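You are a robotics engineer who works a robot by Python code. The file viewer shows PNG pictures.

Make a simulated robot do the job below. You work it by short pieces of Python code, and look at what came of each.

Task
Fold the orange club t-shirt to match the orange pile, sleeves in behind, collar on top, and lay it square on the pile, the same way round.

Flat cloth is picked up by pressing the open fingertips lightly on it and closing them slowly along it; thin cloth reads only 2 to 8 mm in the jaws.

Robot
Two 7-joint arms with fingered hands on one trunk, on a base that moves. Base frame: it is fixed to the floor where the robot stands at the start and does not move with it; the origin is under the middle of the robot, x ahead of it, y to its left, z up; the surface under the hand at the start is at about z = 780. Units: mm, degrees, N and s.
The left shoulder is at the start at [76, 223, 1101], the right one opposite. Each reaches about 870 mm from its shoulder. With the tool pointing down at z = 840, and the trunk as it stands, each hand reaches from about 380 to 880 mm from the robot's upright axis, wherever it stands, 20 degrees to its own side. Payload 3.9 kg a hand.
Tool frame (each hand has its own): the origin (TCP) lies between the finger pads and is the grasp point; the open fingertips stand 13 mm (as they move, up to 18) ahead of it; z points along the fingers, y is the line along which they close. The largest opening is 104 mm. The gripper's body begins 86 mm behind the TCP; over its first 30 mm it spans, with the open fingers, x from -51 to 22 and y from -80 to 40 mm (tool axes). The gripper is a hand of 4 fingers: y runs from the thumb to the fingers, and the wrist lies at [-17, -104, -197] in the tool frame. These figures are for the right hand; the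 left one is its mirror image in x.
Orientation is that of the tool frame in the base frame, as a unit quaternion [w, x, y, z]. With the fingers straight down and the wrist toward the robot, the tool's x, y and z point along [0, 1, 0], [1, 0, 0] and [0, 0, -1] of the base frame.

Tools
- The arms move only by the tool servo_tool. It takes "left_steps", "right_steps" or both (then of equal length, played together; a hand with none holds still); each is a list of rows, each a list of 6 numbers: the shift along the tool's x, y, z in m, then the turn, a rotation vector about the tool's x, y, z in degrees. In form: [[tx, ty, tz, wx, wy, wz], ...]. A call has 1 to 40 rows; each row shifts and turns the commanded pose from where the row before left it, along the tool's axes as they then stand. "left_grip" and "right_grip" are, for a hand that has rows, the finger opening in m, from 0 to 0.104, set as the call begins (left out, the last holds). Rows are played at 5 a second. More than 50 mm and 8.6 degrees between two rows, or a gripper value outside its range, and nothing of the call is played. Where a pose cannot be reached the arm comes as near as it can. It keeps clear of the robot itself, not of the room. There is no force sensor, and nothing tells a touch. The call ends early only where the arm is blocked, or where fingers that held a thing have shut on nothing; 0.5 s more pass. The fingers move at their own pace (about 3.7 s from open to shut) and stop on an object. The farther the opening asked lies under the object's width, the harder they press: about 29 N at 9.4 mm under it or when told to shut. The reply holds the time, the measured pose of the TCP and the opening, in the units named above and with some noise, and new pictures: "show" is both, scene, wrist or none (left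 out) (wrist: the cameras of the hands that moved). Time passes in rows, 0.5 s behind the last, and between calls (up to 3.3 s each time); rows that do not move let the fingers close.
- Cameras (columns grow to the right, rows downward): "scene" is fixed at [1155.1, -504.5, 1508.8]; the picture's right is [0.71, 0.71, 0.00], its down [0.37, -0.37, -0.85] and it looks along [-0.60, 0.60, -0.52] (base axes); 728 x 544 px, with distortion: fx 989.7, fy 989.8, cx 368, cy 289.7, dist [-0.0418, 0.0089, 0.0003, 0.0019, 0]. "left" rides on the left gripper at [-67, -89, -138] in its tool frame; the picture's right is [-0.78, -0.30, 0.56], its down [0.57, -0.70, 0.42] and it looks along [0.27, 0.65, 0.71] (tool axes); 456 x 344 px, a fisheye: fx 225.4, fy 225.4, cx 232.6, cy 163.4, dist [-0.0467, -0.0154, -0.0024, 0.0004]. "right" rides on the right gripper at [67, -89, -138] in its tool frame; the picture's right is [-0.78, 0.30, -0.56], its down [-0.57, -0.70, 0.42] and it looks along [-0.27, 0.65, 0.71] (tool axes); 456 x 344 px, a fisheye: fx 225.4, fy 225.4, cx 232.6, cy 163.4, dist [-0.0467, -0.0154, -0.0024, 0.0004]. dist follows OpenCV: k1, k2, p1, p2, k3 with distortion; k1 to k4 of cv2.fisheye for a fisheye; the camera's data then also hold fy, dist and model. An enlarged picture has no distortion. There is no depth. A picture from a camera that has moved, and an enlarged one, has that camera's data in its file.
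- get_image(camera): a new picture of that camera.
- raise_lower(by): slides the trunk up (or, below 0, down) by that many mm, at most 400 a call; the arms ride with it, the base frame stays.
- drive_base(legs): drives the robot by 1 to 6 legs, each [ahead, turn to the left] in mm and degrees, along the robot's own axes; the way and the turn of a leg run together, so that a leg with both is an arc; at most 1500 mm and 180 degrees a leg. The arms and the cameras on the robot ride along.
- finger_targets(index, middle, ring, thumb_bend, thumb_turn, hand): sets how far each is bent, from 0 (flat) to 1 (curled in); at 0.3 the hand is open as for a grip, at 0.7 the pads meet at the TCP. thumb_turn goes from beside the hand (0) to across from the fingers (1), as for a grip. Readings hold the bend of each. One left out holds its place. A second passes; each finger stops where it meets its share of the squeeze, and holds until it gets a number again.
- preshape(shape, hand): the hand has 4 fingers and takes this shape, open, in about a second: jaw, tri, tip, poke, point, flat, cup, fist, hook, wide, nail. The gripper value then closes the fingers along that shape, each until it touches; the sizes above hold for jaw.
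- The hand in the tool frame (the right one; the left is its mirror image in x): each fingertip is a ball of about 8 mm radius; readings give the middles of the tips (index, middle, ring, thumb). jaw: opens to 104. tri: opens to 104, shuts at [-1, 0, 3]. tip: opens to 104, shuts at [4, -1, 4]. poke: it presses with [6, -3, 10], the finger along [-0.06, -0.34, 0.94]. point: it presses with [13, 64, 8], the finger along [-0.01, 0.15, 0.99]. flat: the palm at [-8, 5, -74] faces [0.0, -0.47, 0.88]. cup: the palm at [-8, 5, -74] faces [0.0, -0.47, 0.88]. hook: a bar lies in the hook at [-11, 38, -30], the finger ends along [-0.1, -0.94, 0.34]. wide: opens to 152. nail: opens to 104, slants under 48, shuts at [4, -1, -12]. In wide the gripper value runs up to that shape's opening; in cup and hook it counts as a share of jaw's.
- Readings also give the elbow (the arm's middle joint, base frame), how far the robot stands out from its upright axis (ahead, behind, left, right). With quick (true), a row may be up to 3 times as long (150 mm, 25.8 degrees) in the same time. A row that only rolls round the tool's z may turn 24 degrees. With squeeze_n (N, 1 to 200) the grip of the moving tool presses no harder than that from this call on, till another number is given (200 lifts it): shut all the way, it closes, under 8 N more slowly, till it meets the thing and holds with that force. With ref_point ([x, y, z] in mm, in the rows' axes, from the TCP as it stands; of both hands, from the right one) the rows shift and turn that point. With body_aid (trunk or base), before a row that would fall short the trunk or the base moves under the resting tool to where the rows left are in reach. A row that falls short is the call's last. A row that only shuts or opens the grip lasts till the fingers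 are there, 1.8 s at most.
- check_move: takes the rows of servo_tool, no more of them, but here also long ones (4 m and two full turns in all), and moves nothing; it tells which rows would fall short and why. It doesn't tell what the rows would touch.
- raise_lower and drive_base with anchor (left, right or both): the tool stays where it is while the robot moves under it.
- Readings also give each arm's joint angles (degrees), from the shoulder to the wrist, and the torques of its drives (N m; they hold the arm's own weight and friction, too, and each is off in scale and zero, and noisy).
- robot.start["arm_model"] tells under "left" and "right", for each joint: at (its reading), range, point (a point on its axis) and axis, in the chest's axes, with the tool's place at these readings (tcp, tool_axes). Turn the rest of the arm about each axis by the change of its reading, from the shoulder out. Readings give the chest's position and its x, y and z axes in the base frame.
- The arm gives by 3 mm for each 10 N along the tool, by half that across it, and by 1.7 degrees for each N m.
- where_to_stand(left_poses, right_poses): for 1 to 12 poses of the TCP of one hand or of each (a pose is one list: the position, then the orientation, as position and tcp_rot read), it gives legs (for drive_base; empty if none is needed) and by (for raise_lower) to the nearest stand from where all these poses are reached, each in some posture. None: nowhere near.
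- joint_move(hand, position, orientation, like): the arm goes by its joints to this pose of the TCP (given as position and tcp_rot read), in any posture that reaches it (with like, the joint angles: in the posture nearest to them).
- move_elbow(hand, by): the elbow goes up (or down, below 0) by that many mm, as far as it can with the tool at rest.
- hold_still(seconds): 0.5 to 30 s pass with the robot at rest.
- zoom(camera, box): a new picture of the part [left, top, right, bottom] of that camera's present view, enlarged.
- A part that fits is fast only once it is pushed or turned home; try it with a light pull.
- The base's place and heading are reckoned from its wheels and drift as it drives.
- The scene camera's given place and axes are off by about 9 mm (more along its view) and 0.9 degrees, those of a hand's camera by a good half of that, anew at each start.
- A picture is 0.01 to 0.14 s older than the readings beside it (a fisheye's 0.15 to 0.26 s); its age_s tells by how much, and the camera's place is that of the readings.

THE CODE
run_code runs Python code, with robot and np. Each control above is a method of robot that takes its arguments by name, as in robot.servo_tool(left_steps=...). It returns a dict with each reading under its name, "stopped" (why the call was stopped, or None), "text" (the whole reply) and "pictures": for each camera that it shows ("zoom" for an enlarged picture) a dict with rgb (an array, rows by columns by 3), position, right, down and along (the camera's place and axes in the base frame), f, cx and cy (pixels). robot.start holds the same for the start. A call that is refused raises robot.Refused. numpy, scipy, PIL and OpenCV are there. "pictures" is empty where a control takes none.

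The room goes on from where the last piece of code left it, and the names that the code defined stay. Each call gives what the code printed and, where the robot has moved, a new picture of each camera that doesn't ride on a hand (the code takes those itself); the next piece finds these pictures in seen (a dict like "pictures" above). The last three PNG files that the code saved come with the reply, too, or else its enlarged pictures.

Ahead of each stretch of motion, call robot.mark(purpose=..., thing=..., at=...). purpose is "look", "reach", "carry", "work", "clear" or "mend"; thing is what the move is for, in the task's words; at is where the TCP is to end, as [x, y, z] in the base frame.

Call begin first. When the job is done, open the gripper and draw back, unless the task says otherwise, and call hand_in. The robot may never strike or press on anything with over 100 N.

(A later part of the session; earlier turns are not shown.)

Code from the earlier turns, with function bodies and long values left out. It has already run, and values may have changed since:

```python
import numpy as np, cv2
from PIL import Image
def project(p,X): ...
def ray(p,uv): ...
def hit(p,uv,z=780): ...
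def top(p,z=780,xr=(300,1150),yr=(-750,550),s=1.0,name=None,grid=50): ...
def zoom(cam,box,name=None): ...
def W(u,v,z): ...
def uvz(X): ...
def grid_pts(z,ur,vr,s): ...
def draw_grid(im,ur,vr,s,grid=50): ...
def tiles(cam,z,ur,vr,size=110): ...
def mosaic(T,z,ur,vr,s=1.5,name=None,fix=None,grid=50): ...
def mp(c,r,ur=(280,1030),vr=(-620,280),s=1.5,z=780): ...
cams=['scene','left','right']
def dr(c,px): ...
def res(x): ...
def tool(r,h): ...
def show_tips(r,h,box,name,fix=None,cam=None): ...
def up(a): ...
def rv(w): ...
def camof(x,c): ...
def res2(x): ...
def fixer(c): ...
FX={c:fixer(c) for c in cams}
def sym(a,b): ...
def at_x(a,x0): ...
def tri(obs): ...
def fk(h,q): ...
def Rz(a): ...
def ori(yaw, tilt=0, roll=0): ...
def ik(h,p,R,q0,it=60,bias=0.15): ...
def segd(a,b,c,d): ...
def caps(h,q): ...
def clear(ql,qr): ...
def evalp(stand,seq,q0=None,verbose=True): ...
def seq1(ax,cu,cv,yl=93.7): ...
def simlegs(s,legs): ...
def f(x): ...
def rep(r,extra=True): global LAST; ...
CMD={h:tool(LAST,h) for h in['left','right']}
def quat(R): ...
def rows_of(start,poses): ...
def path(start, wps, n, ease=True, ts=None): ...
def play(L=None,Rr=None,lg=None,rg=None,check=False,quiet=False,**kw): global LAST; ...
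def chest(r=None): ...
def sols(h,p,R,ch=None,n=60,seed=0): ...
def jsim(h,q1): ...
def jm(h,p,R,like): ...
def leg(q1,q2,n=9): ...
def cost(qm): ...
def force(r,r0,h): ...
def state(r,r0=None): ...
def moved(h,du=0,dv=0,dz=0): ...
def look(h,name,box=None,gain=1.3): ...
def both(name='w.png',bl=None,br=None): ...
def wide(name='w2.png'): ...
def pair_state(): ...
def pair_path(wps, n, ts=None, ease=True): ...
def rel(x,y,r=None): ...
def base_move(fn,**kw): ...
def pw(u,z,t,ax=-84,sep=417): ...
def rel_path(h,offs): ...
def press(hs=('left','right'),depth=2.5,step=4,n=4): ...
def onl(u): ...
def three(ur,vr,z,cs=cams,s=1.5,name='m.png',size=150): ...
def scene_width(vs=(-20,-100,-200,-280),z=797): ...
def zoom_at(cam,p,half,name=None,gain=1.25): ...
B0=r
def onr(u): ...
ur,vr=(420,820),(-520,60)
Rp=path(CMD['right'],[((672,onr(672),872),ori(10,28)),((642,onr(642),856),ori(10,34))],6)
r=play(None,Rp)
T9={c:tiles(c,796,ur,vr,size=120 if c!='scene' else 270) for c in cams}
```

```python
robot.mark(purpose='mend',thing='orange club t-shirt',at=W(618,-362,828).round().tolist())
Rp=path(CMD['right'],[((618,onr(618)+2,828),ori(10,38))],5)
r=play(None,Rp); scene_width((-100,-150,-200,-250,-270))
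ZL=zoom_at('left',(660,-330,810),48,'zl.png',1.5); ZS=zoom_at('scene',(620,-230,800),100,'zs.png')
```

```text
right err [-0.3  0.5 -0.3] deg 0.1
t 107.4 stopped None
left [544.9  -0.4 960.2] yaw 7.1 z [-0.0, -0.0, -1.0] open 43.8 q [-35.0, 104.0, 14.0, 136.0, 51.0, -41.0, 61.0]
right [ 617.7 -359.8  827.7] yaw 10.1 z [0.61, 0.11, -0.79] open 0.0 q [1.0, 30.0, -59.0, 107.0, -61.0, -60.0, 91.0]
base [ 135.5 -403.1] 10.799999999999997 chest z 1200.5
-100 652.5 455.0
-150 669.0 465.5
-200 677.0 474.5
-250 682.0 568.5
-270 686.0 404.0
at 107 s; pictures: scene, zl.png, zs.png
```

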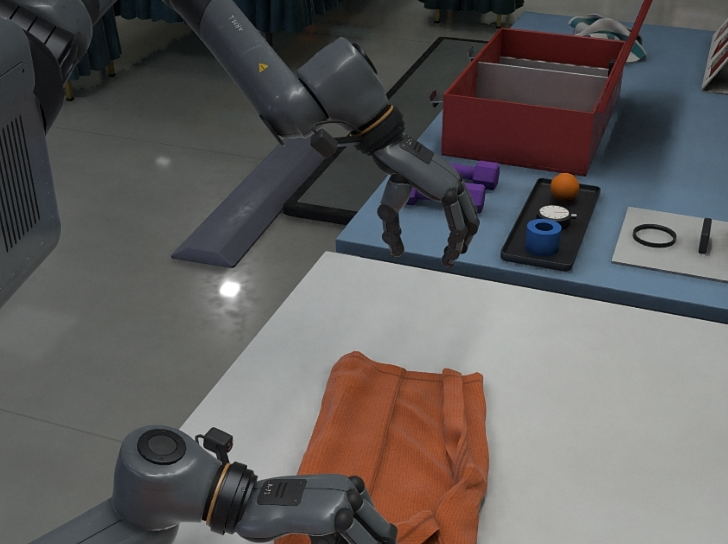

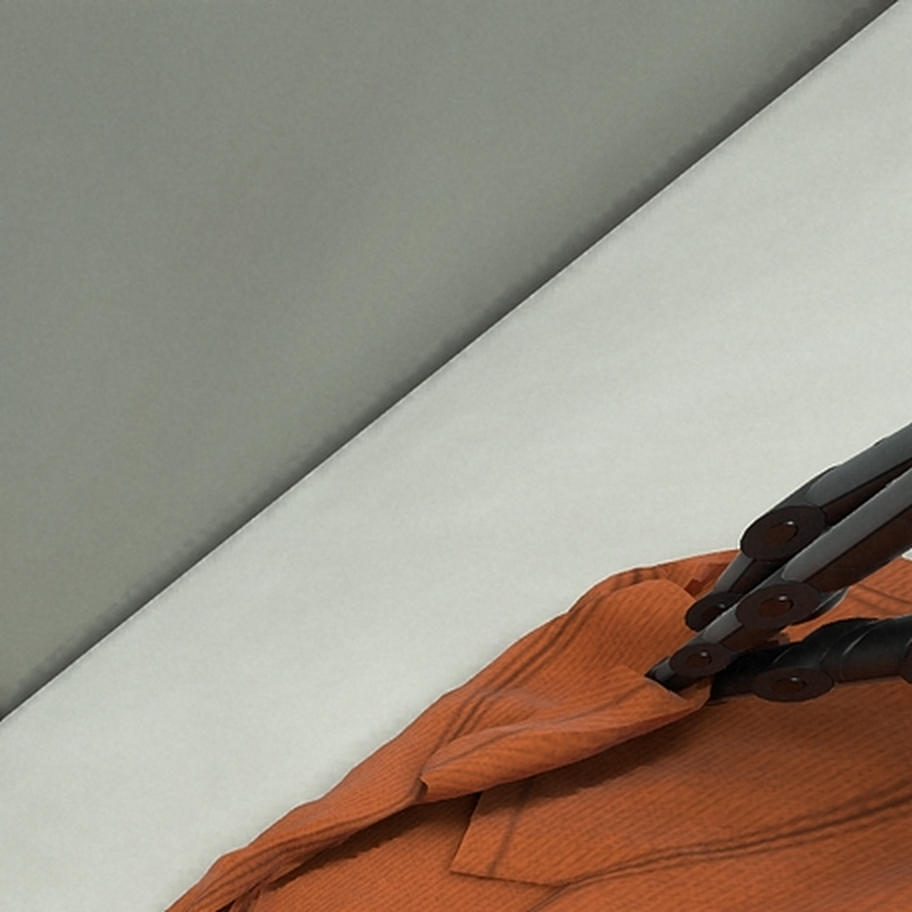

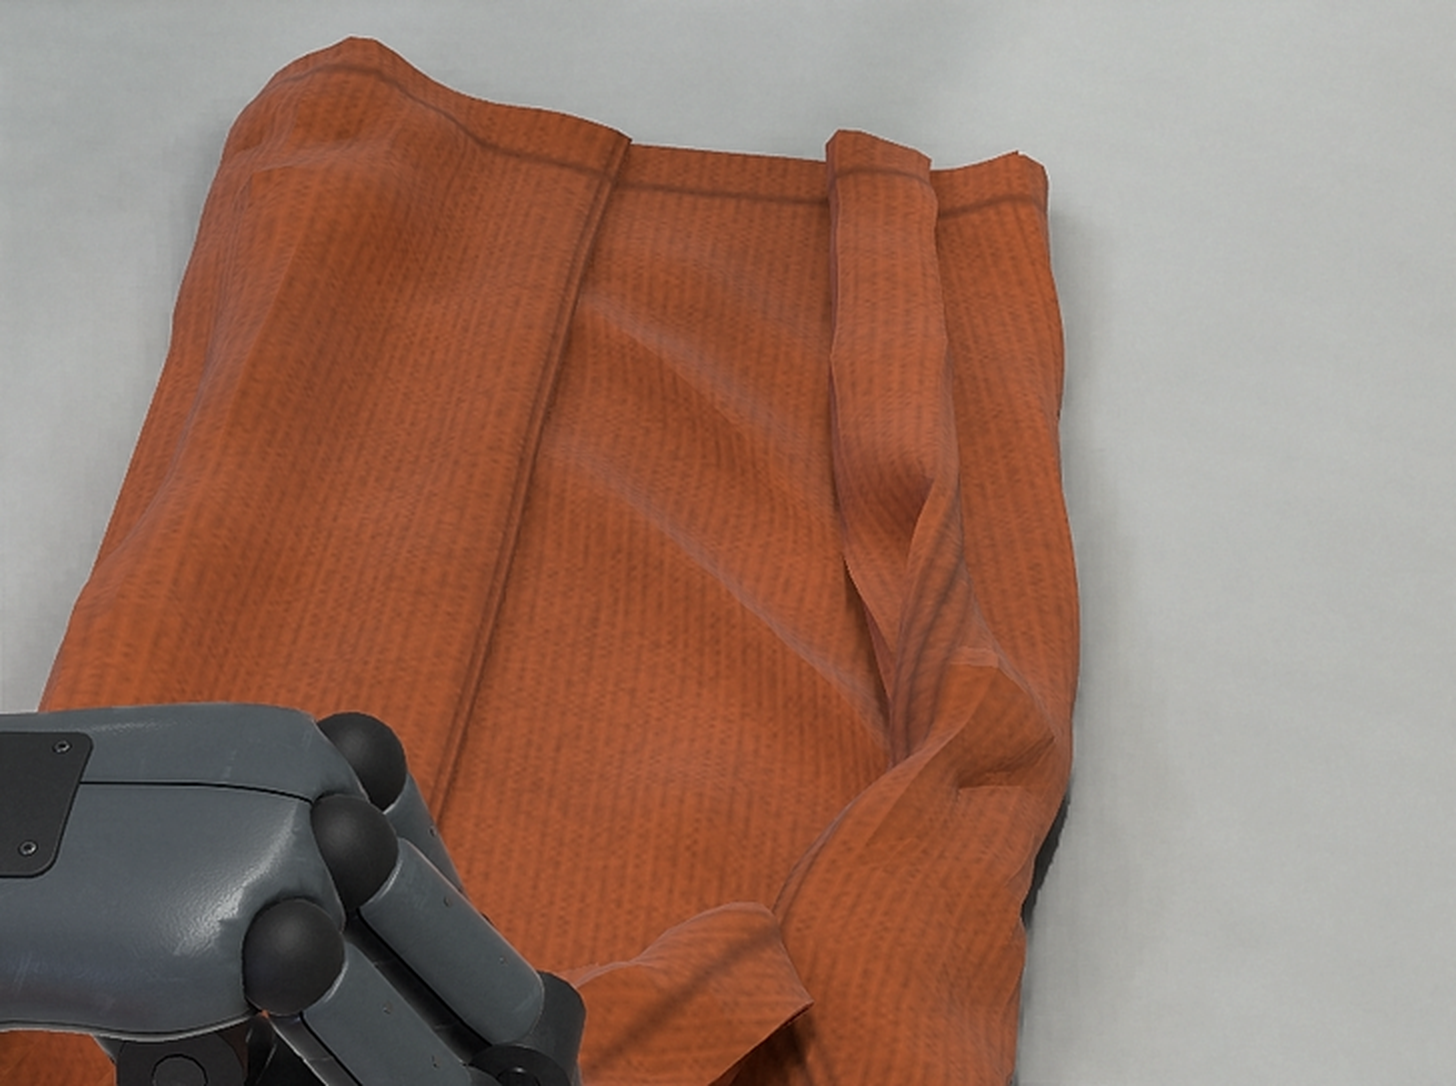

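```python
robot.mark(purpose='mend',thing='orange club t-shirt',at=W(602,-363,825).round().tolist())
Rp=path(CMD['right'],[((602,onr(602)+2,824),ori(10,38))],3)
r=play(None,Rp,quiet=True); scene_width((-100,-150,-200,-250,-270))
offs=[(-1,0,0),(-3,0,1),(-6,-1,2),(-11,-2,3),(-18,-3,4),(-27,-5,6),(-36,-6,12),(-42,-7,24)]
Rp=rel_path('right',offs); Rp+=path(Rp[-1],[((580,-370,900),ori(10,22)),((640,-375,970),ori(10,0))],8)
robot.mark(purpose='clear',thing='orange club t-shirt',at=Rp[-1][0].round().tolist())
r=play(None,Rp,rg=36)
T9={c:tiles(c,798,ur,vr,size=120 if c!='scene' else 270) for c in cams}
for c in ['left','right']: mosaic(T9[c],798,ur,vr,2.2,'s8_'+c+'.png',FX[c])
ZL=zoom_at('left',(650,-320,810),48,'zl.png',1.5); ZR=zoom_at('right',(650,-350,805),70,None)
```

```text
-100 652.0 455.0
-150 665.5 465.5
-200 667.0 474.5
-250 673.5 545.5
-270 676.5 561.5
right err [-0.6 -0.1  0.4] deg 0.6
t 112.2 stopped None
left [544.6  -0.5 960.3] yaw 7.1 z [-0.0, -0.0, -1.0] open 43.8 q [-35.0, 105.0, 14.0, 136.0, 51.0, -40.0, 61.0]
right [ 639.4 -375.1  970.4] yaw 10.4 z [-0.0, 0.01, -1.0] open 37.1 q [21.0, 12.0, -35.0, 124.0, -2.0, -105.0, 42.0]
base [ 135.5 -403.1] 10.799999999999997 chest z 1201.1
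at 112 s; pictures: scene, s8_left.png, s8_right.png, zl.png
```

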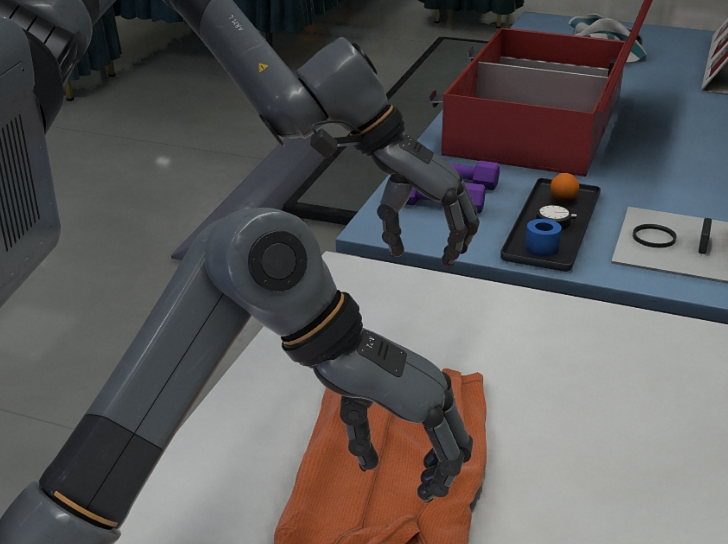

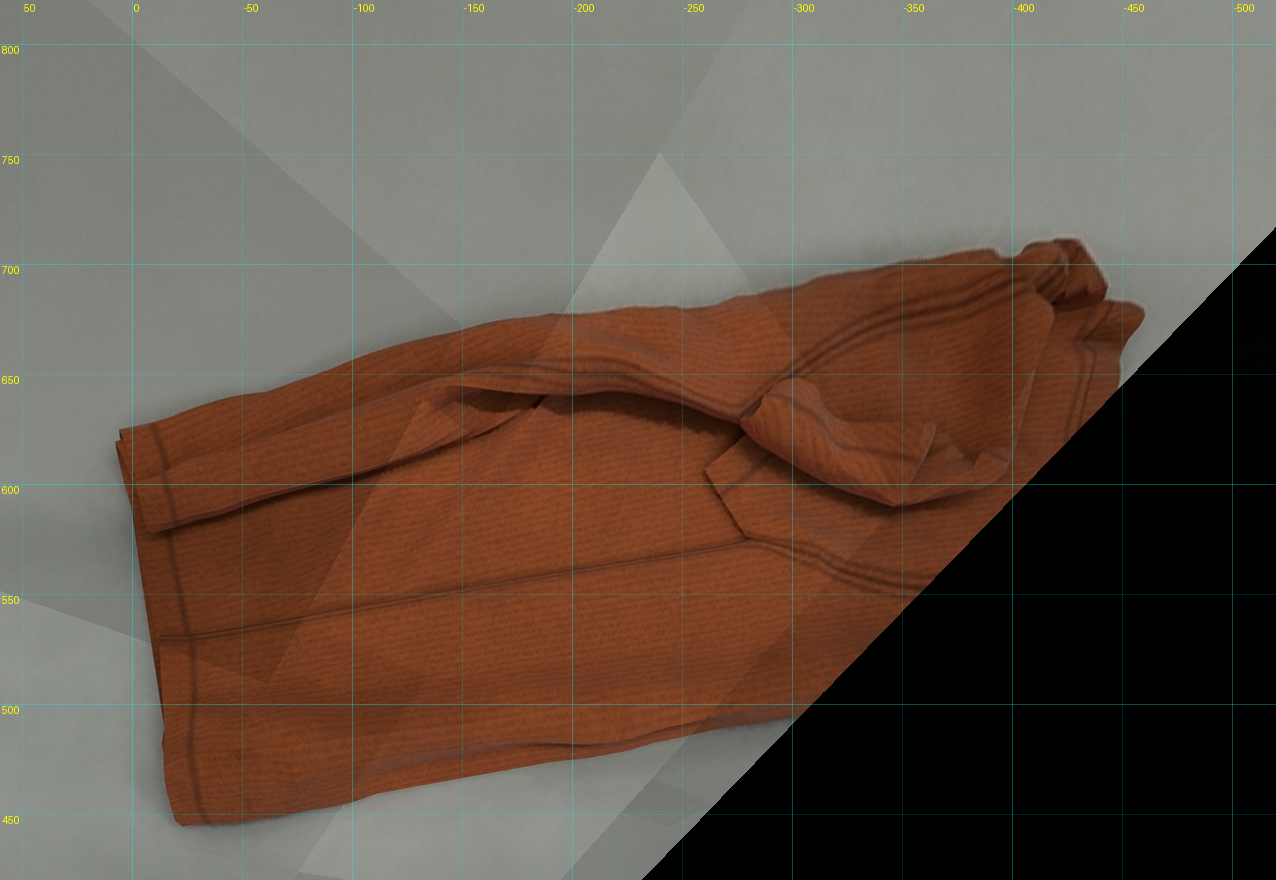

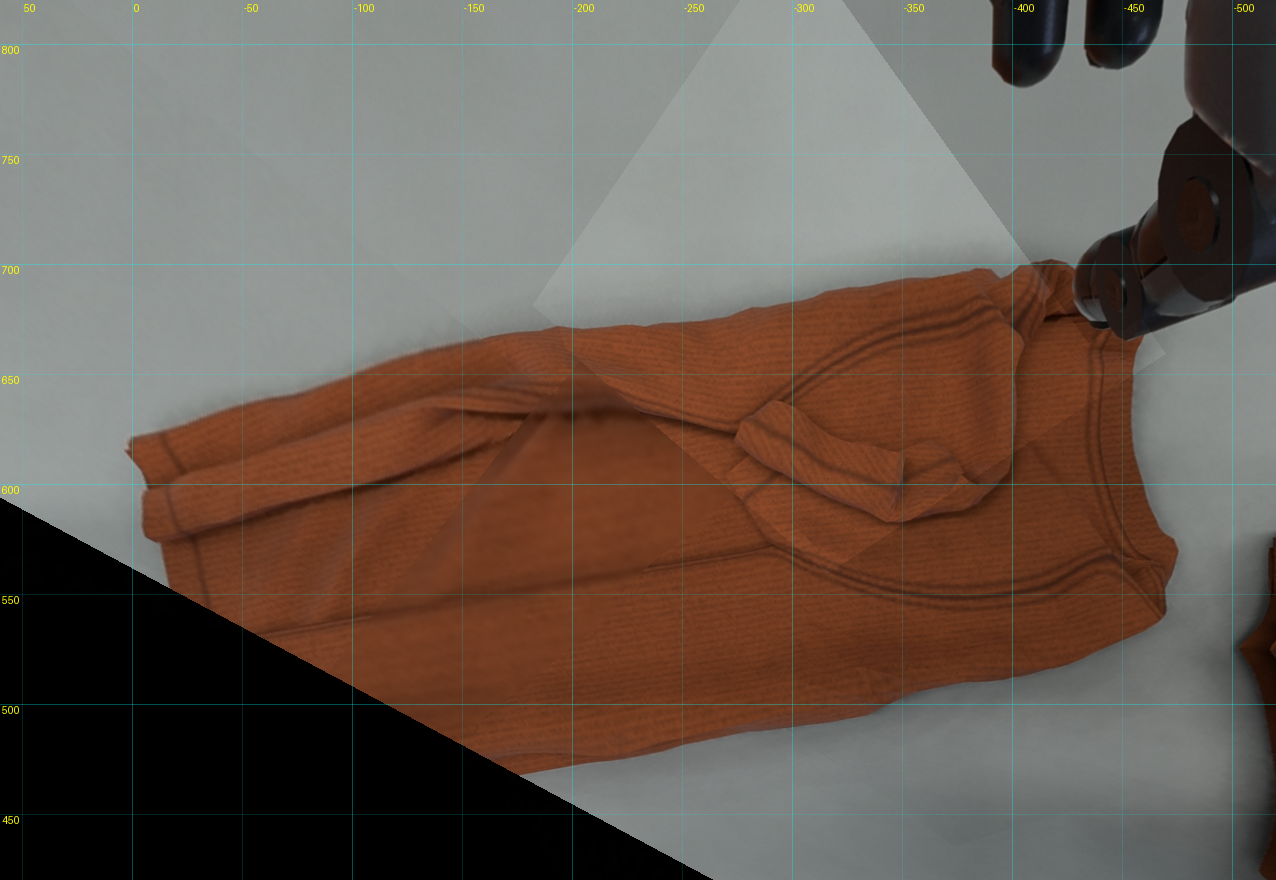

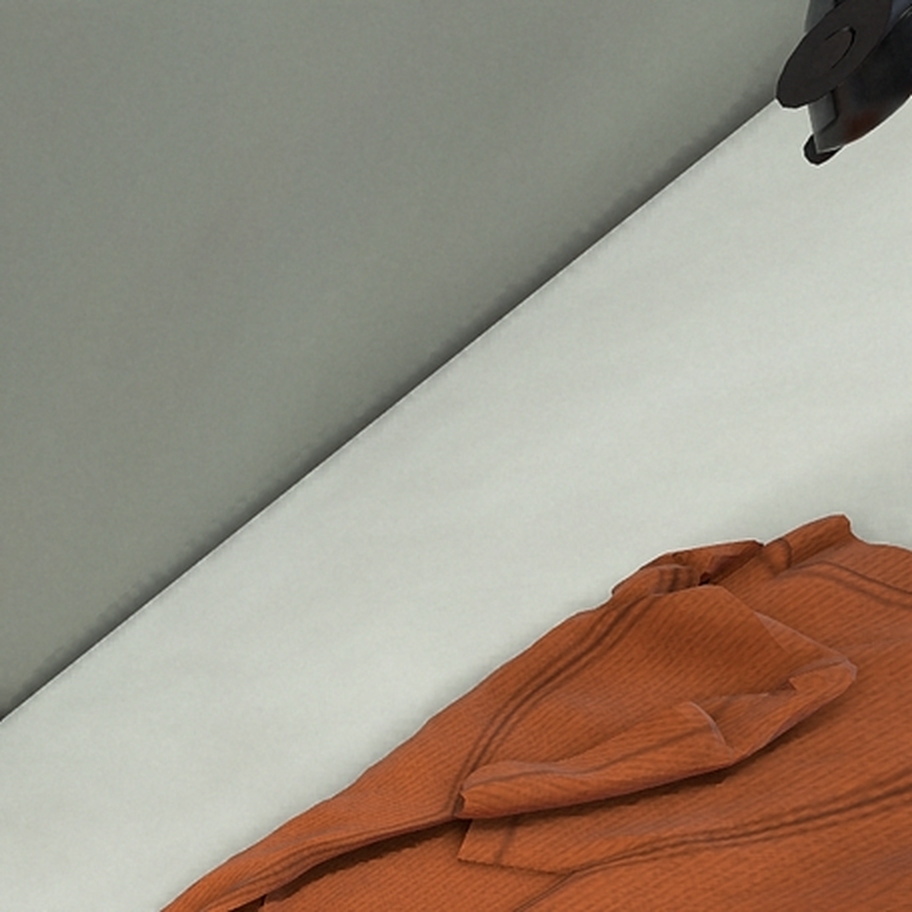

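```python
AX=10.9; a_=np.array([np.sin(np.radians(AX)),-np.cos(np.radians(AX))]); n_=np.array([np.cos(np.radians(AX)),np.sin(np.radians(AX))])
PL=np.array([602,-13.]); PR=np.array([472,-31.])
def simq(Lp,Rp,step=2):
    c,Rb=chest(); q={h:np.array(LAST[h+'_joint angles']) for h in CMD}; out=[]
    for i in list(range(0,len(Lp),step))+[len(Lp)-1]:
        row=[]
        for h,ps_ in(('left',Lp),('right',Rp)):
            q[h],e,m=ik(h,Rb.T@(ps_[i][0]-c),Rb.T@ps_[i][1],q[h],it=20,bias=0.05); row+=[round(e),round(m)]
        out.append(row+[round(clear(q['left'],q['right']))])
    print(out); print(q['left'].round(),q['right'].round())
Lp=path(CMD['left'],[((600,15,930),ori(-55)),((*PL,870),ori(AX-90))],16,ts=[0,.55,1]); Rp=path(CMD['right'],[((520,-190,945),ori(60)),((*PR,870),ori(AX+90))],16,ts=[0,.52,1])
simq(Lp,Rp); play(Lp,Rp,check=True);
```

```text
[[0, 10, 0, 10, 109], [0, 16, 0, 12, 104], [0, 20, 0, 15, 101], [0, 1, 0, 21, 105], [43, 0, 0, 28, 114], [102, 0, 0, 28, 109], [143, 0, 0, 24, 104], [172, 0, 0, 20, 101], [181, 0, 0, 18, 95]]
[ -66.  147.   50.   78.  164.  -54. -103.] [ 57.  -5. -67.  79.  54. -60.  -5.]
every row is in reach
left fingertips at the last pose, as now bent (base frame): [[558.0, 217.0, 866.0], [575.0, 229.0, 866.0], [593.0, 241.0, 870.0], [530.0, 273.0, 867.0]]
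right fingertips at the last pose, as now bent (base frame): [[417.0, 191.0, 867.0], [433.0, 203.0, 867.0], [450.0, 215.0, 871.0], [455.0, 153.0, 867.0]]
at 112 s; pictures: scene
```

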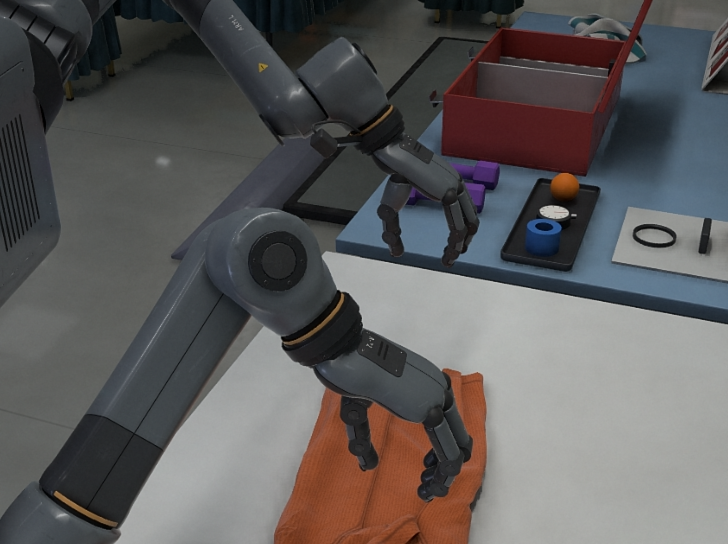

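```python
def fold_wps(P0,sg,pts):
    # pts: (travel along axis, z, tilt)
    return [((*(P0+a_*d),z),ori(AX+90*sg,sg*t)) for d,z,t in pts]
FP=[(0,798,0),(45,895,5),(135,965,12),(225,990,20),(305,962,27),(355,902,32),(410,838,35)]
L2=Lp[1::2]+path(Lp[-1],fold_wps(PL,-1,FP),30); R2_=Rp[1::2]+path(Rp[-1],fold_wps(PR,1,FP),30)
play(L2,R2_,check=True);
```

```text
every row is in reach
left fingertips at the last pose, as now bent (base frame): [[797.0, -107.0, 817.0], [814.0, -95.0, 817.0], [832.0, -85.0, 820.0], [775.0, -61.0, 854.0]]
right fingertips at the last pose, as now bent (base frame): [[661.0, -141.0, 849.0], [677.0, -129.0, 849.0], [696.0, -118.0, 853.0], [695.0, -171.0, 820.0]]
at 112 s; pictures: scene
```

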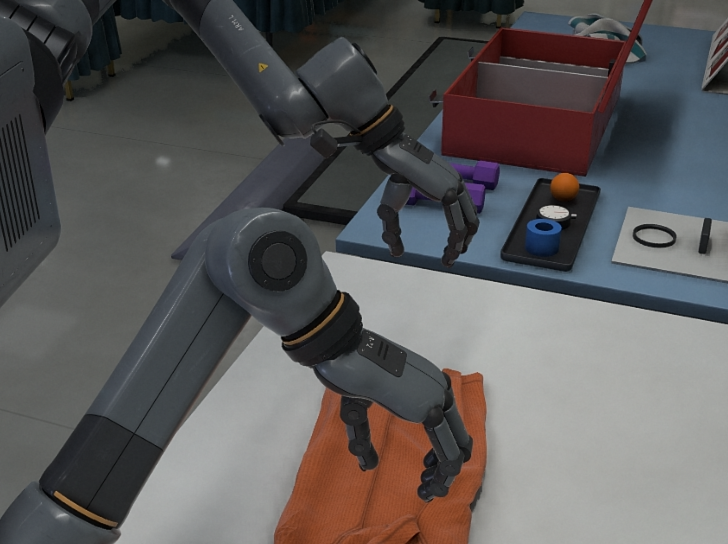

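```python
robot.mark(purpose='reach',thing='orange club t-shirt',at=W(*PR,798).round().tolist())
r=play(Lp,Rp,lg=42,rg=42)
ur,vr=(380,700),(-160,100)
TT={c:tiles(c,796,ur,vr,size=130) for c in['left','right']}
Image.fromarray(np.hstack([np.array(draw_grid(mosaic(TT[c],796,ur,vr,2.6,None,FX[c]),ur,vr,2.6,25)) for c in TT])).save('m.png')
```

```text
Traceback (most recent call last):
  File "code57", line 3, in <module>
    r=play(Lp,Rp,lg=42,rg=42)
  File "code16", line 28, in play
    r=robot.servo_tool(**a,**kw)
Refused: row 8 steps farther than a row can; nothing moved
at 112 s; pictures: scene
```

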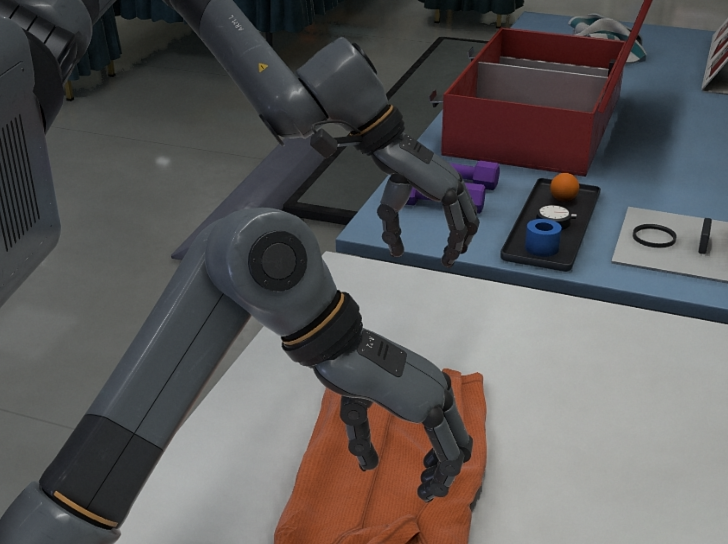

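```python
Lp=path(CMD['left'],[((600,15,930),ori(-50)),((*PL,870),ori(AX-90))],18,ts=[0,.55,1]); Rp=path(CMD['right'],[((520,-190,945),ori(60)),((*PR,870),ori(AX+90))],18,ts=[0,.52,1])
play(Lp,Rp,check=True)
r=play(Lp,Rp,lg=42,rg=42)
ur,vr=(380,700),(-160,100)
TT={c:tiles(c,796,ur,vr,size=130) for c in['left','right']}
Image.fromarray(np.hstack([np.array(draw_grid(mosaic(TT[c],796,ur,vr,2.6,None,FX[c]),ur,vr,2.6,25)) for c in TT])).save('m.png')
```

```text
every row is in reach
left fingertips at the last pose, as now bent (base frame): [[558.0, 217.0, 866.0], [575.0, 229.0, 866.0], [593.0, 241.0, 870.0], [530.0, 273.0, 868.0]]
right fingertips at the last pose, as now bent (base frame): [[417.0, 191.0, 867.0], [433.0, 203.0, 867.0], [450.0, 215.0, 871.0], [455.0, 154.0, 868.0]]
left err [-0.2  0.2  0.2] deg 0.2
right err [-0.1  0.6  0.1] deg 0.3
t 116.8 stopped None
left [601.8 -12.8 870.2] yaw -78.9 z [0.0, 0.0, -1.0] open 42.0 q [28.0, 65.0, -28.0, 94.0, 104.0, -77.0, -70.0]
right [471.9 -30.4 870.1] yaw 101.0 z [-0.0, 0.0, -1.0] open 41.6 q [61.0, -2.0, -70.0, 80.0, 58.0, -57.0, -2.0]
base [ 135.5 -403.1] 10.799999999999997 chest z 1200.3
at 117 s; pictures: scene, m.png
```

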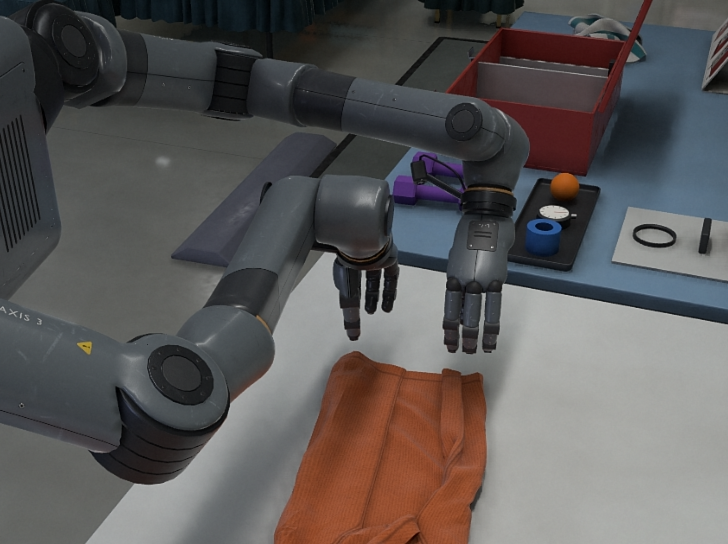

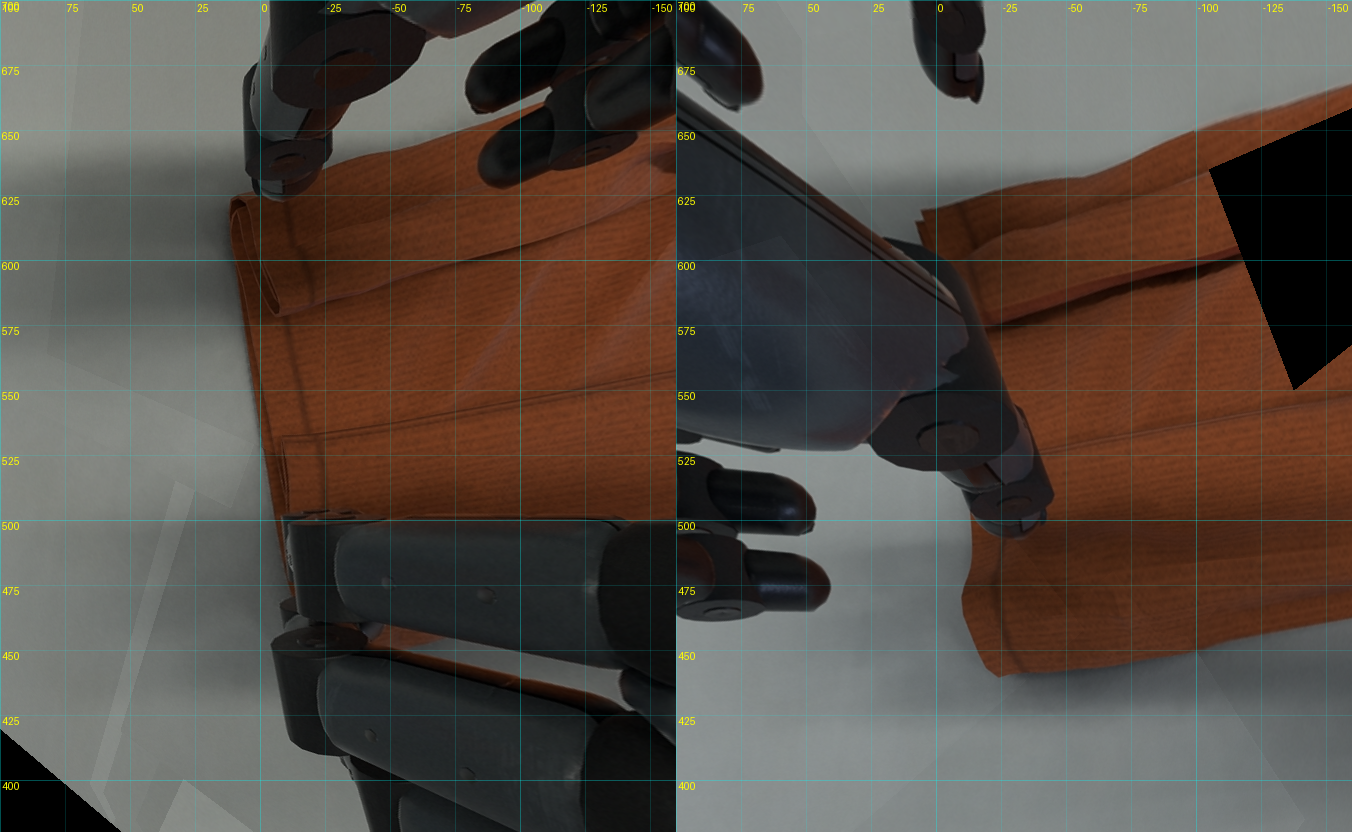

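```python
PL=np.array([603,-9.]); PR=np.array([469,-29.])
Lp=path(CMD['left'],[((*PL,799),ori(AX-90))],6); Rp=path(CMD['right'],[((*PR,799),ori(AX+90))],6)
r=play(Lp,Rp,quiet=True); B0=r; state(r)
press(n=3); both('w0.png')
```

```text
left z 799.9 cmd 799.0 open 41.6 tipz [795.2 795.6 799.3 797.1] bend [0.54, 0.54, 0.54, 0.54, 1.0] F 
right z 800.0 cmd 799.0 open 42.0 tipz [795.7 795.8 800.1 796.9] bend [0.54, 0.54, 0.54, 0.55, 1.0] F 
left z 797.9 cmd 795.0 open 43.0 tipz [795.2 793.7 797.4 795. ] bend [0.55, 0.54, 0.54, 0.54, 1.0] F [ 0.7 -0.2  1.7]
right z 797.6 cmd 795.0 open 42.3 tipz [793.3 793.4 797.7 794.5] bend [0.54, 0.54, 0.54, 0.54, 1.0] F [0.5 2.5 0.4]
at 119 s; pictures: scene, w0.png
```

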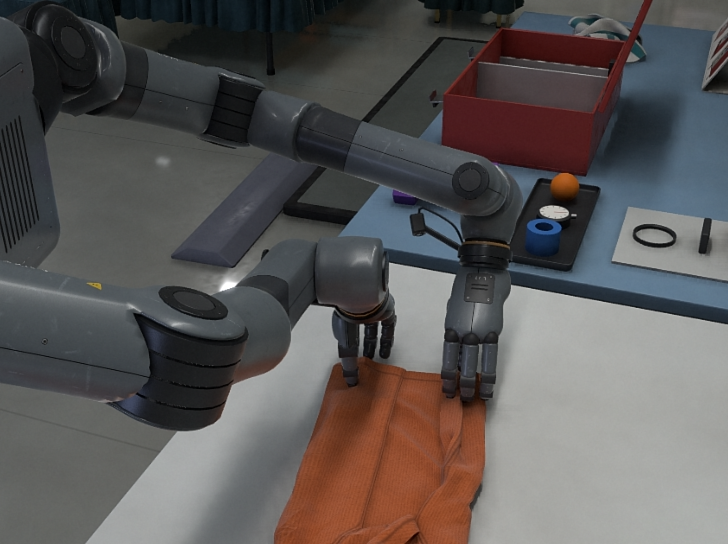

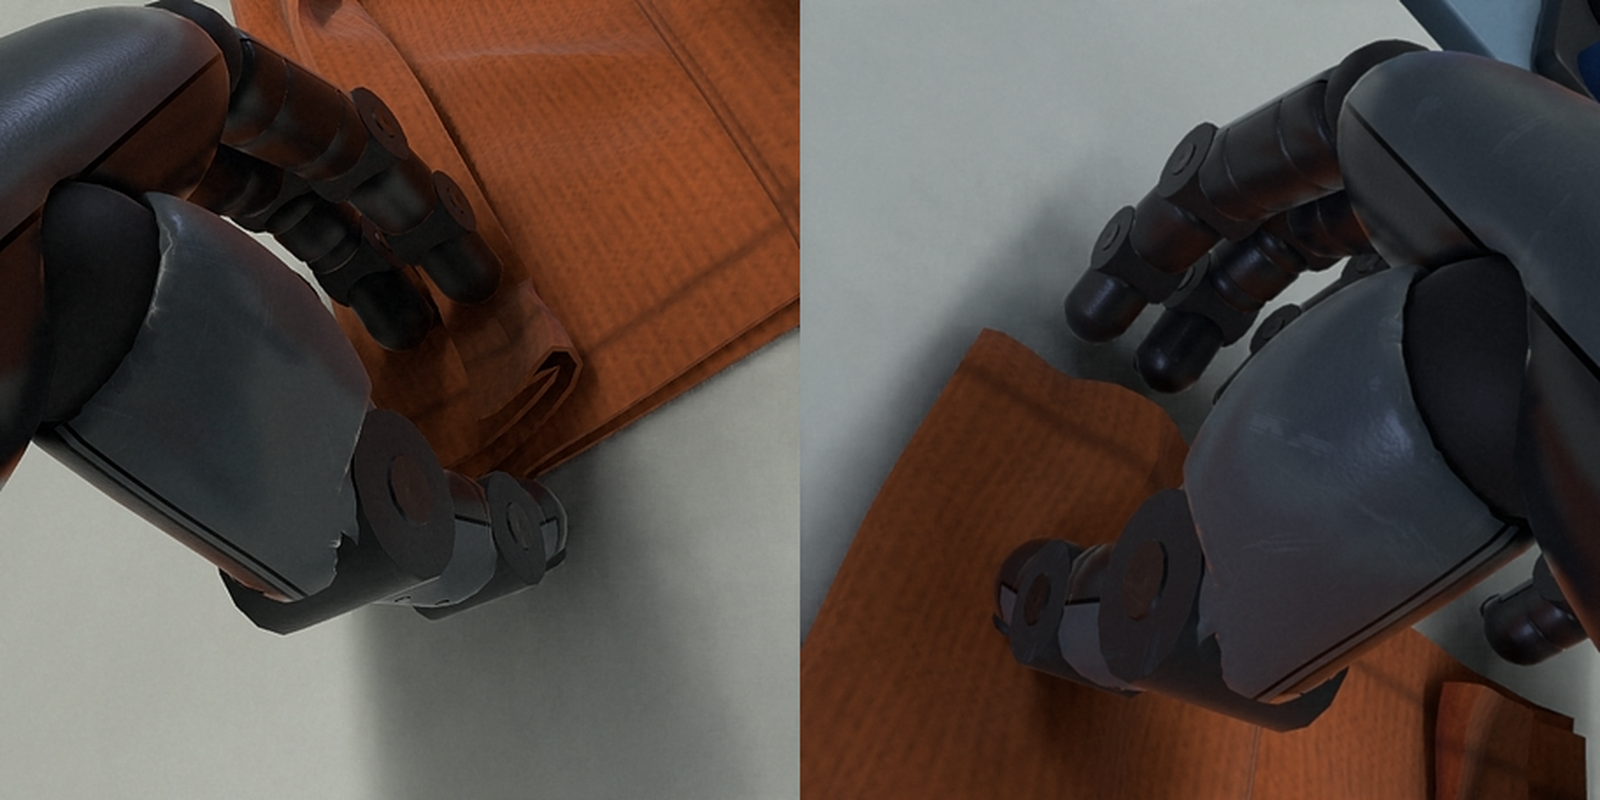

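```python
robot.mark(purpose='work',thing='orange club t-shirt',at=W(*(PR+a_*410),835).round().tolist())
r=play([moved('left',dz=-1)]*9,[moved('right',dz=-1)]*9,lg=0,rg=0,quiet=True); state(r,B0)
Lp=path(CMD['left'],fold_wps(PL,-1,[(6,825,0),(32,885,4)]),7); Rp=path(CMD['right'],fold_wps(PR,1,[(6,825,0),(32,885,4)]),7)
r=play(Lp,Rp); wide(); ZS=zoom_at('scene',(560,-130,820),130,'zs.png')
```

```text
left z 798.7 cmd 794.0 open 0.0 tipz [795.2 793.6 798.4 794.5] bend [0.68, 0.7, 0.72, 0.7, 1.0] F [ 0.3 -2.   5.8]
right z 797.6 cmd 794.0 open 0.0 tipz [794.4 794.6 796.6 795. ] bend [0.71, 0.71, 0.72, 0.67, 1.0] F [1.  0.4 4. ]
left err [-0.2 -0.5  0.1] deg 0.2
right err [ 0.1 -0.   1. ] deg 0.3
t 123.5 stopped None
left [608.8 -40.9 885.1] yaw -79.2 z [-0.01, 0.07, -1.0] open 0.0 q [31.0, 64.0, -30.0, 99.0, 99.0, -78.0, -62.0]
right [475.2 -60.5 886. ] yaw 100.8 z [-0.01, 0.07, -1.0] open 0.0 q [76.0, 12.0, -85.0, 93.0, 67.0, -40.0, 11.0]
base [ 135.5 -403.1] 10.799999999999997 chest z 1199.6
at 124 s; pictures: scene, w2.png, zs.png
```

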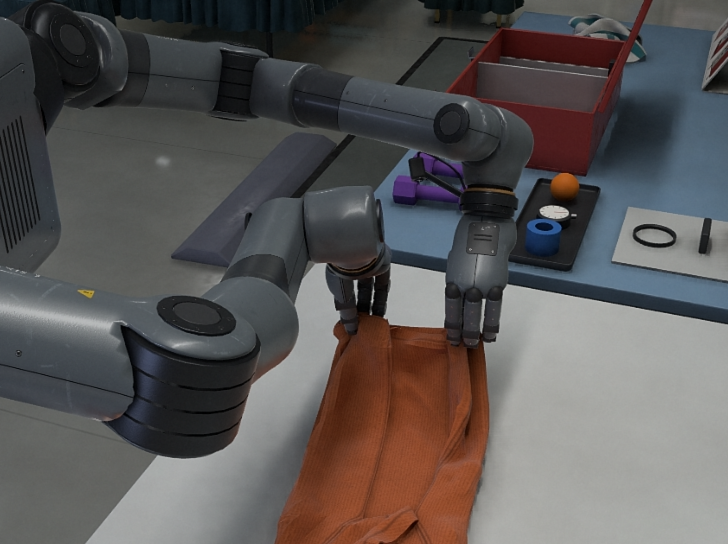

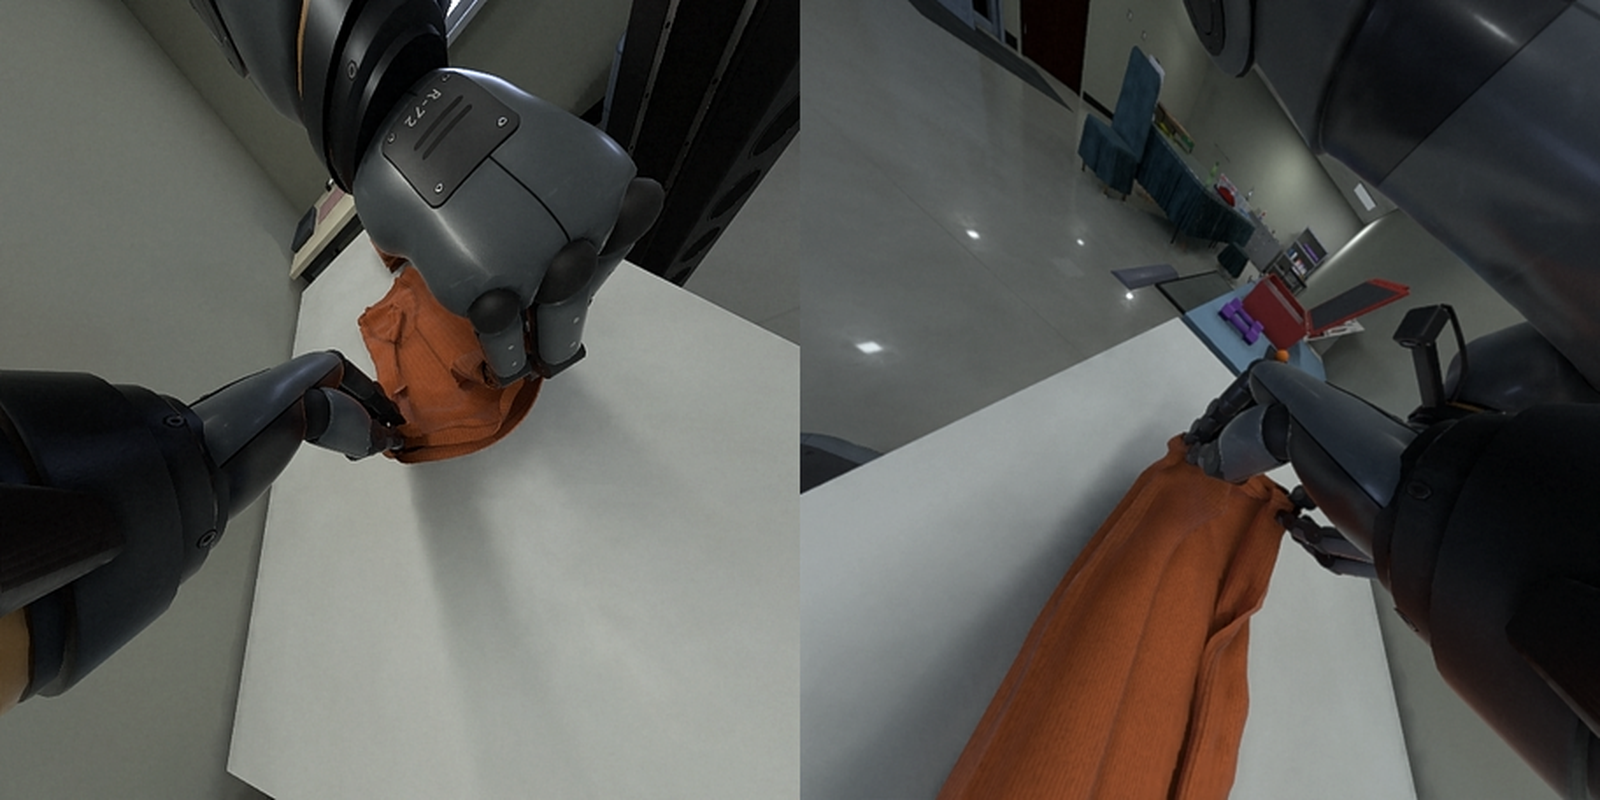

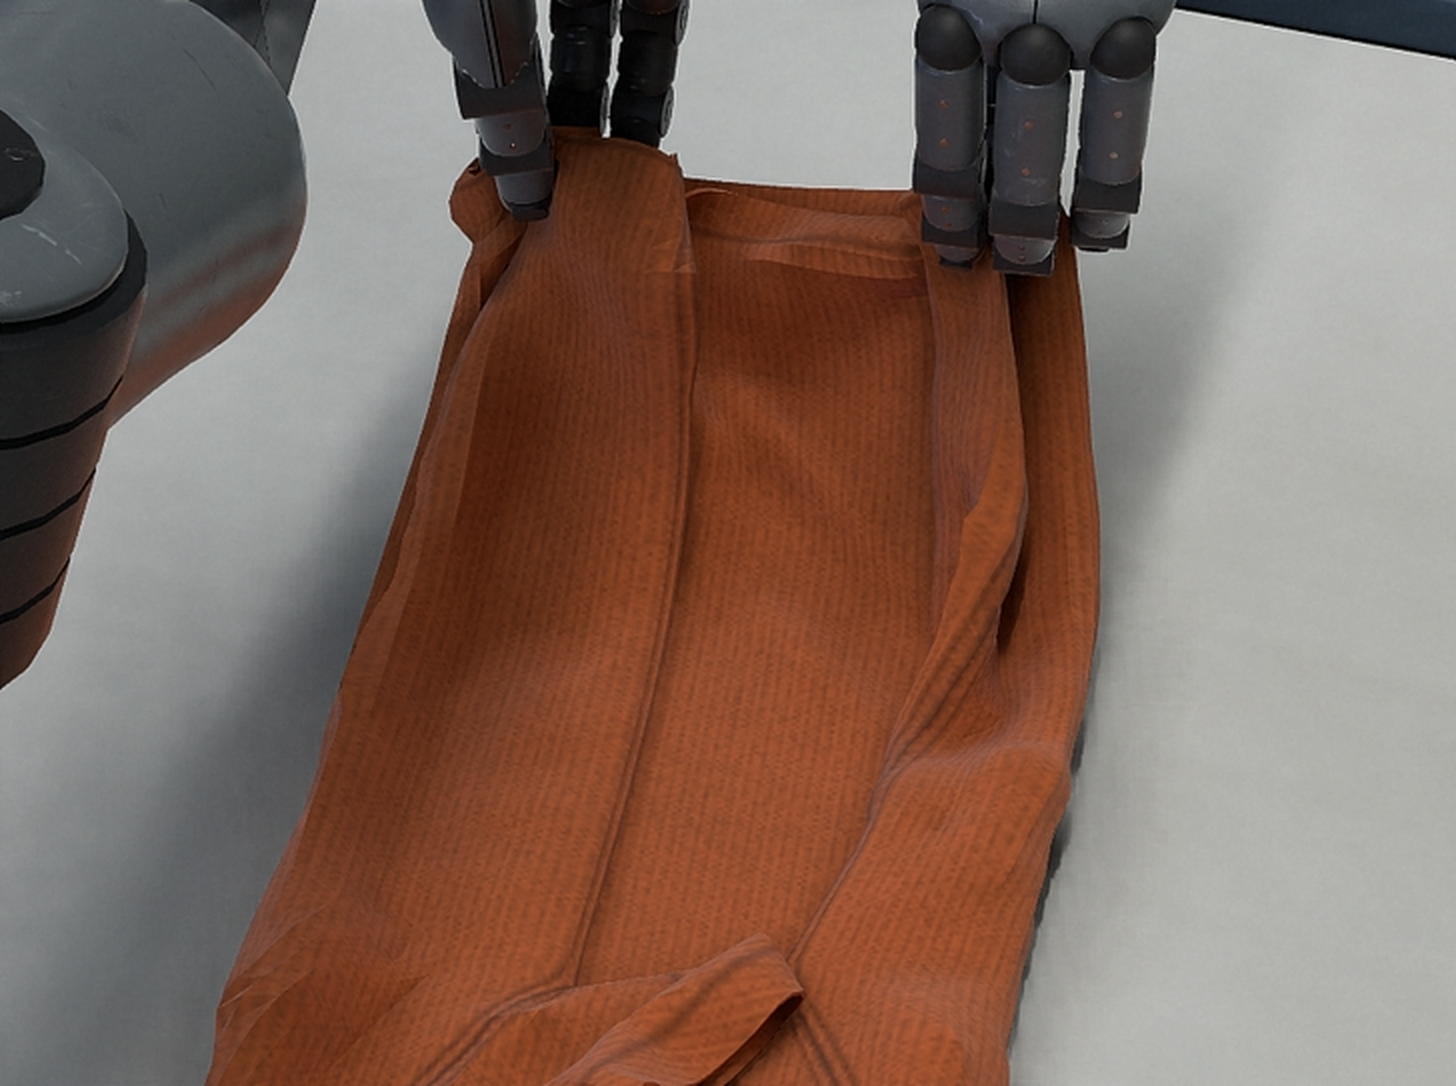

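```python
ZL=zoom_at('left',(530,-45,875),75,'zl.png',1.6)
ur,vr=(420,760),(-520,-100)
TT={c:tiles(c,796,ur,vr,size=100 if c=='left' else 270) for c in['scene','left']}
Image.fromarray(np.vstack([np.array(draw_grid(mosaic(TT[c],796,ur,vr,2.2,None,FX[c]),ur,vr,2.2)) for c in TT])).save('m.png')
```

```text
at 124 s; pictures: zl.png, m.png
```

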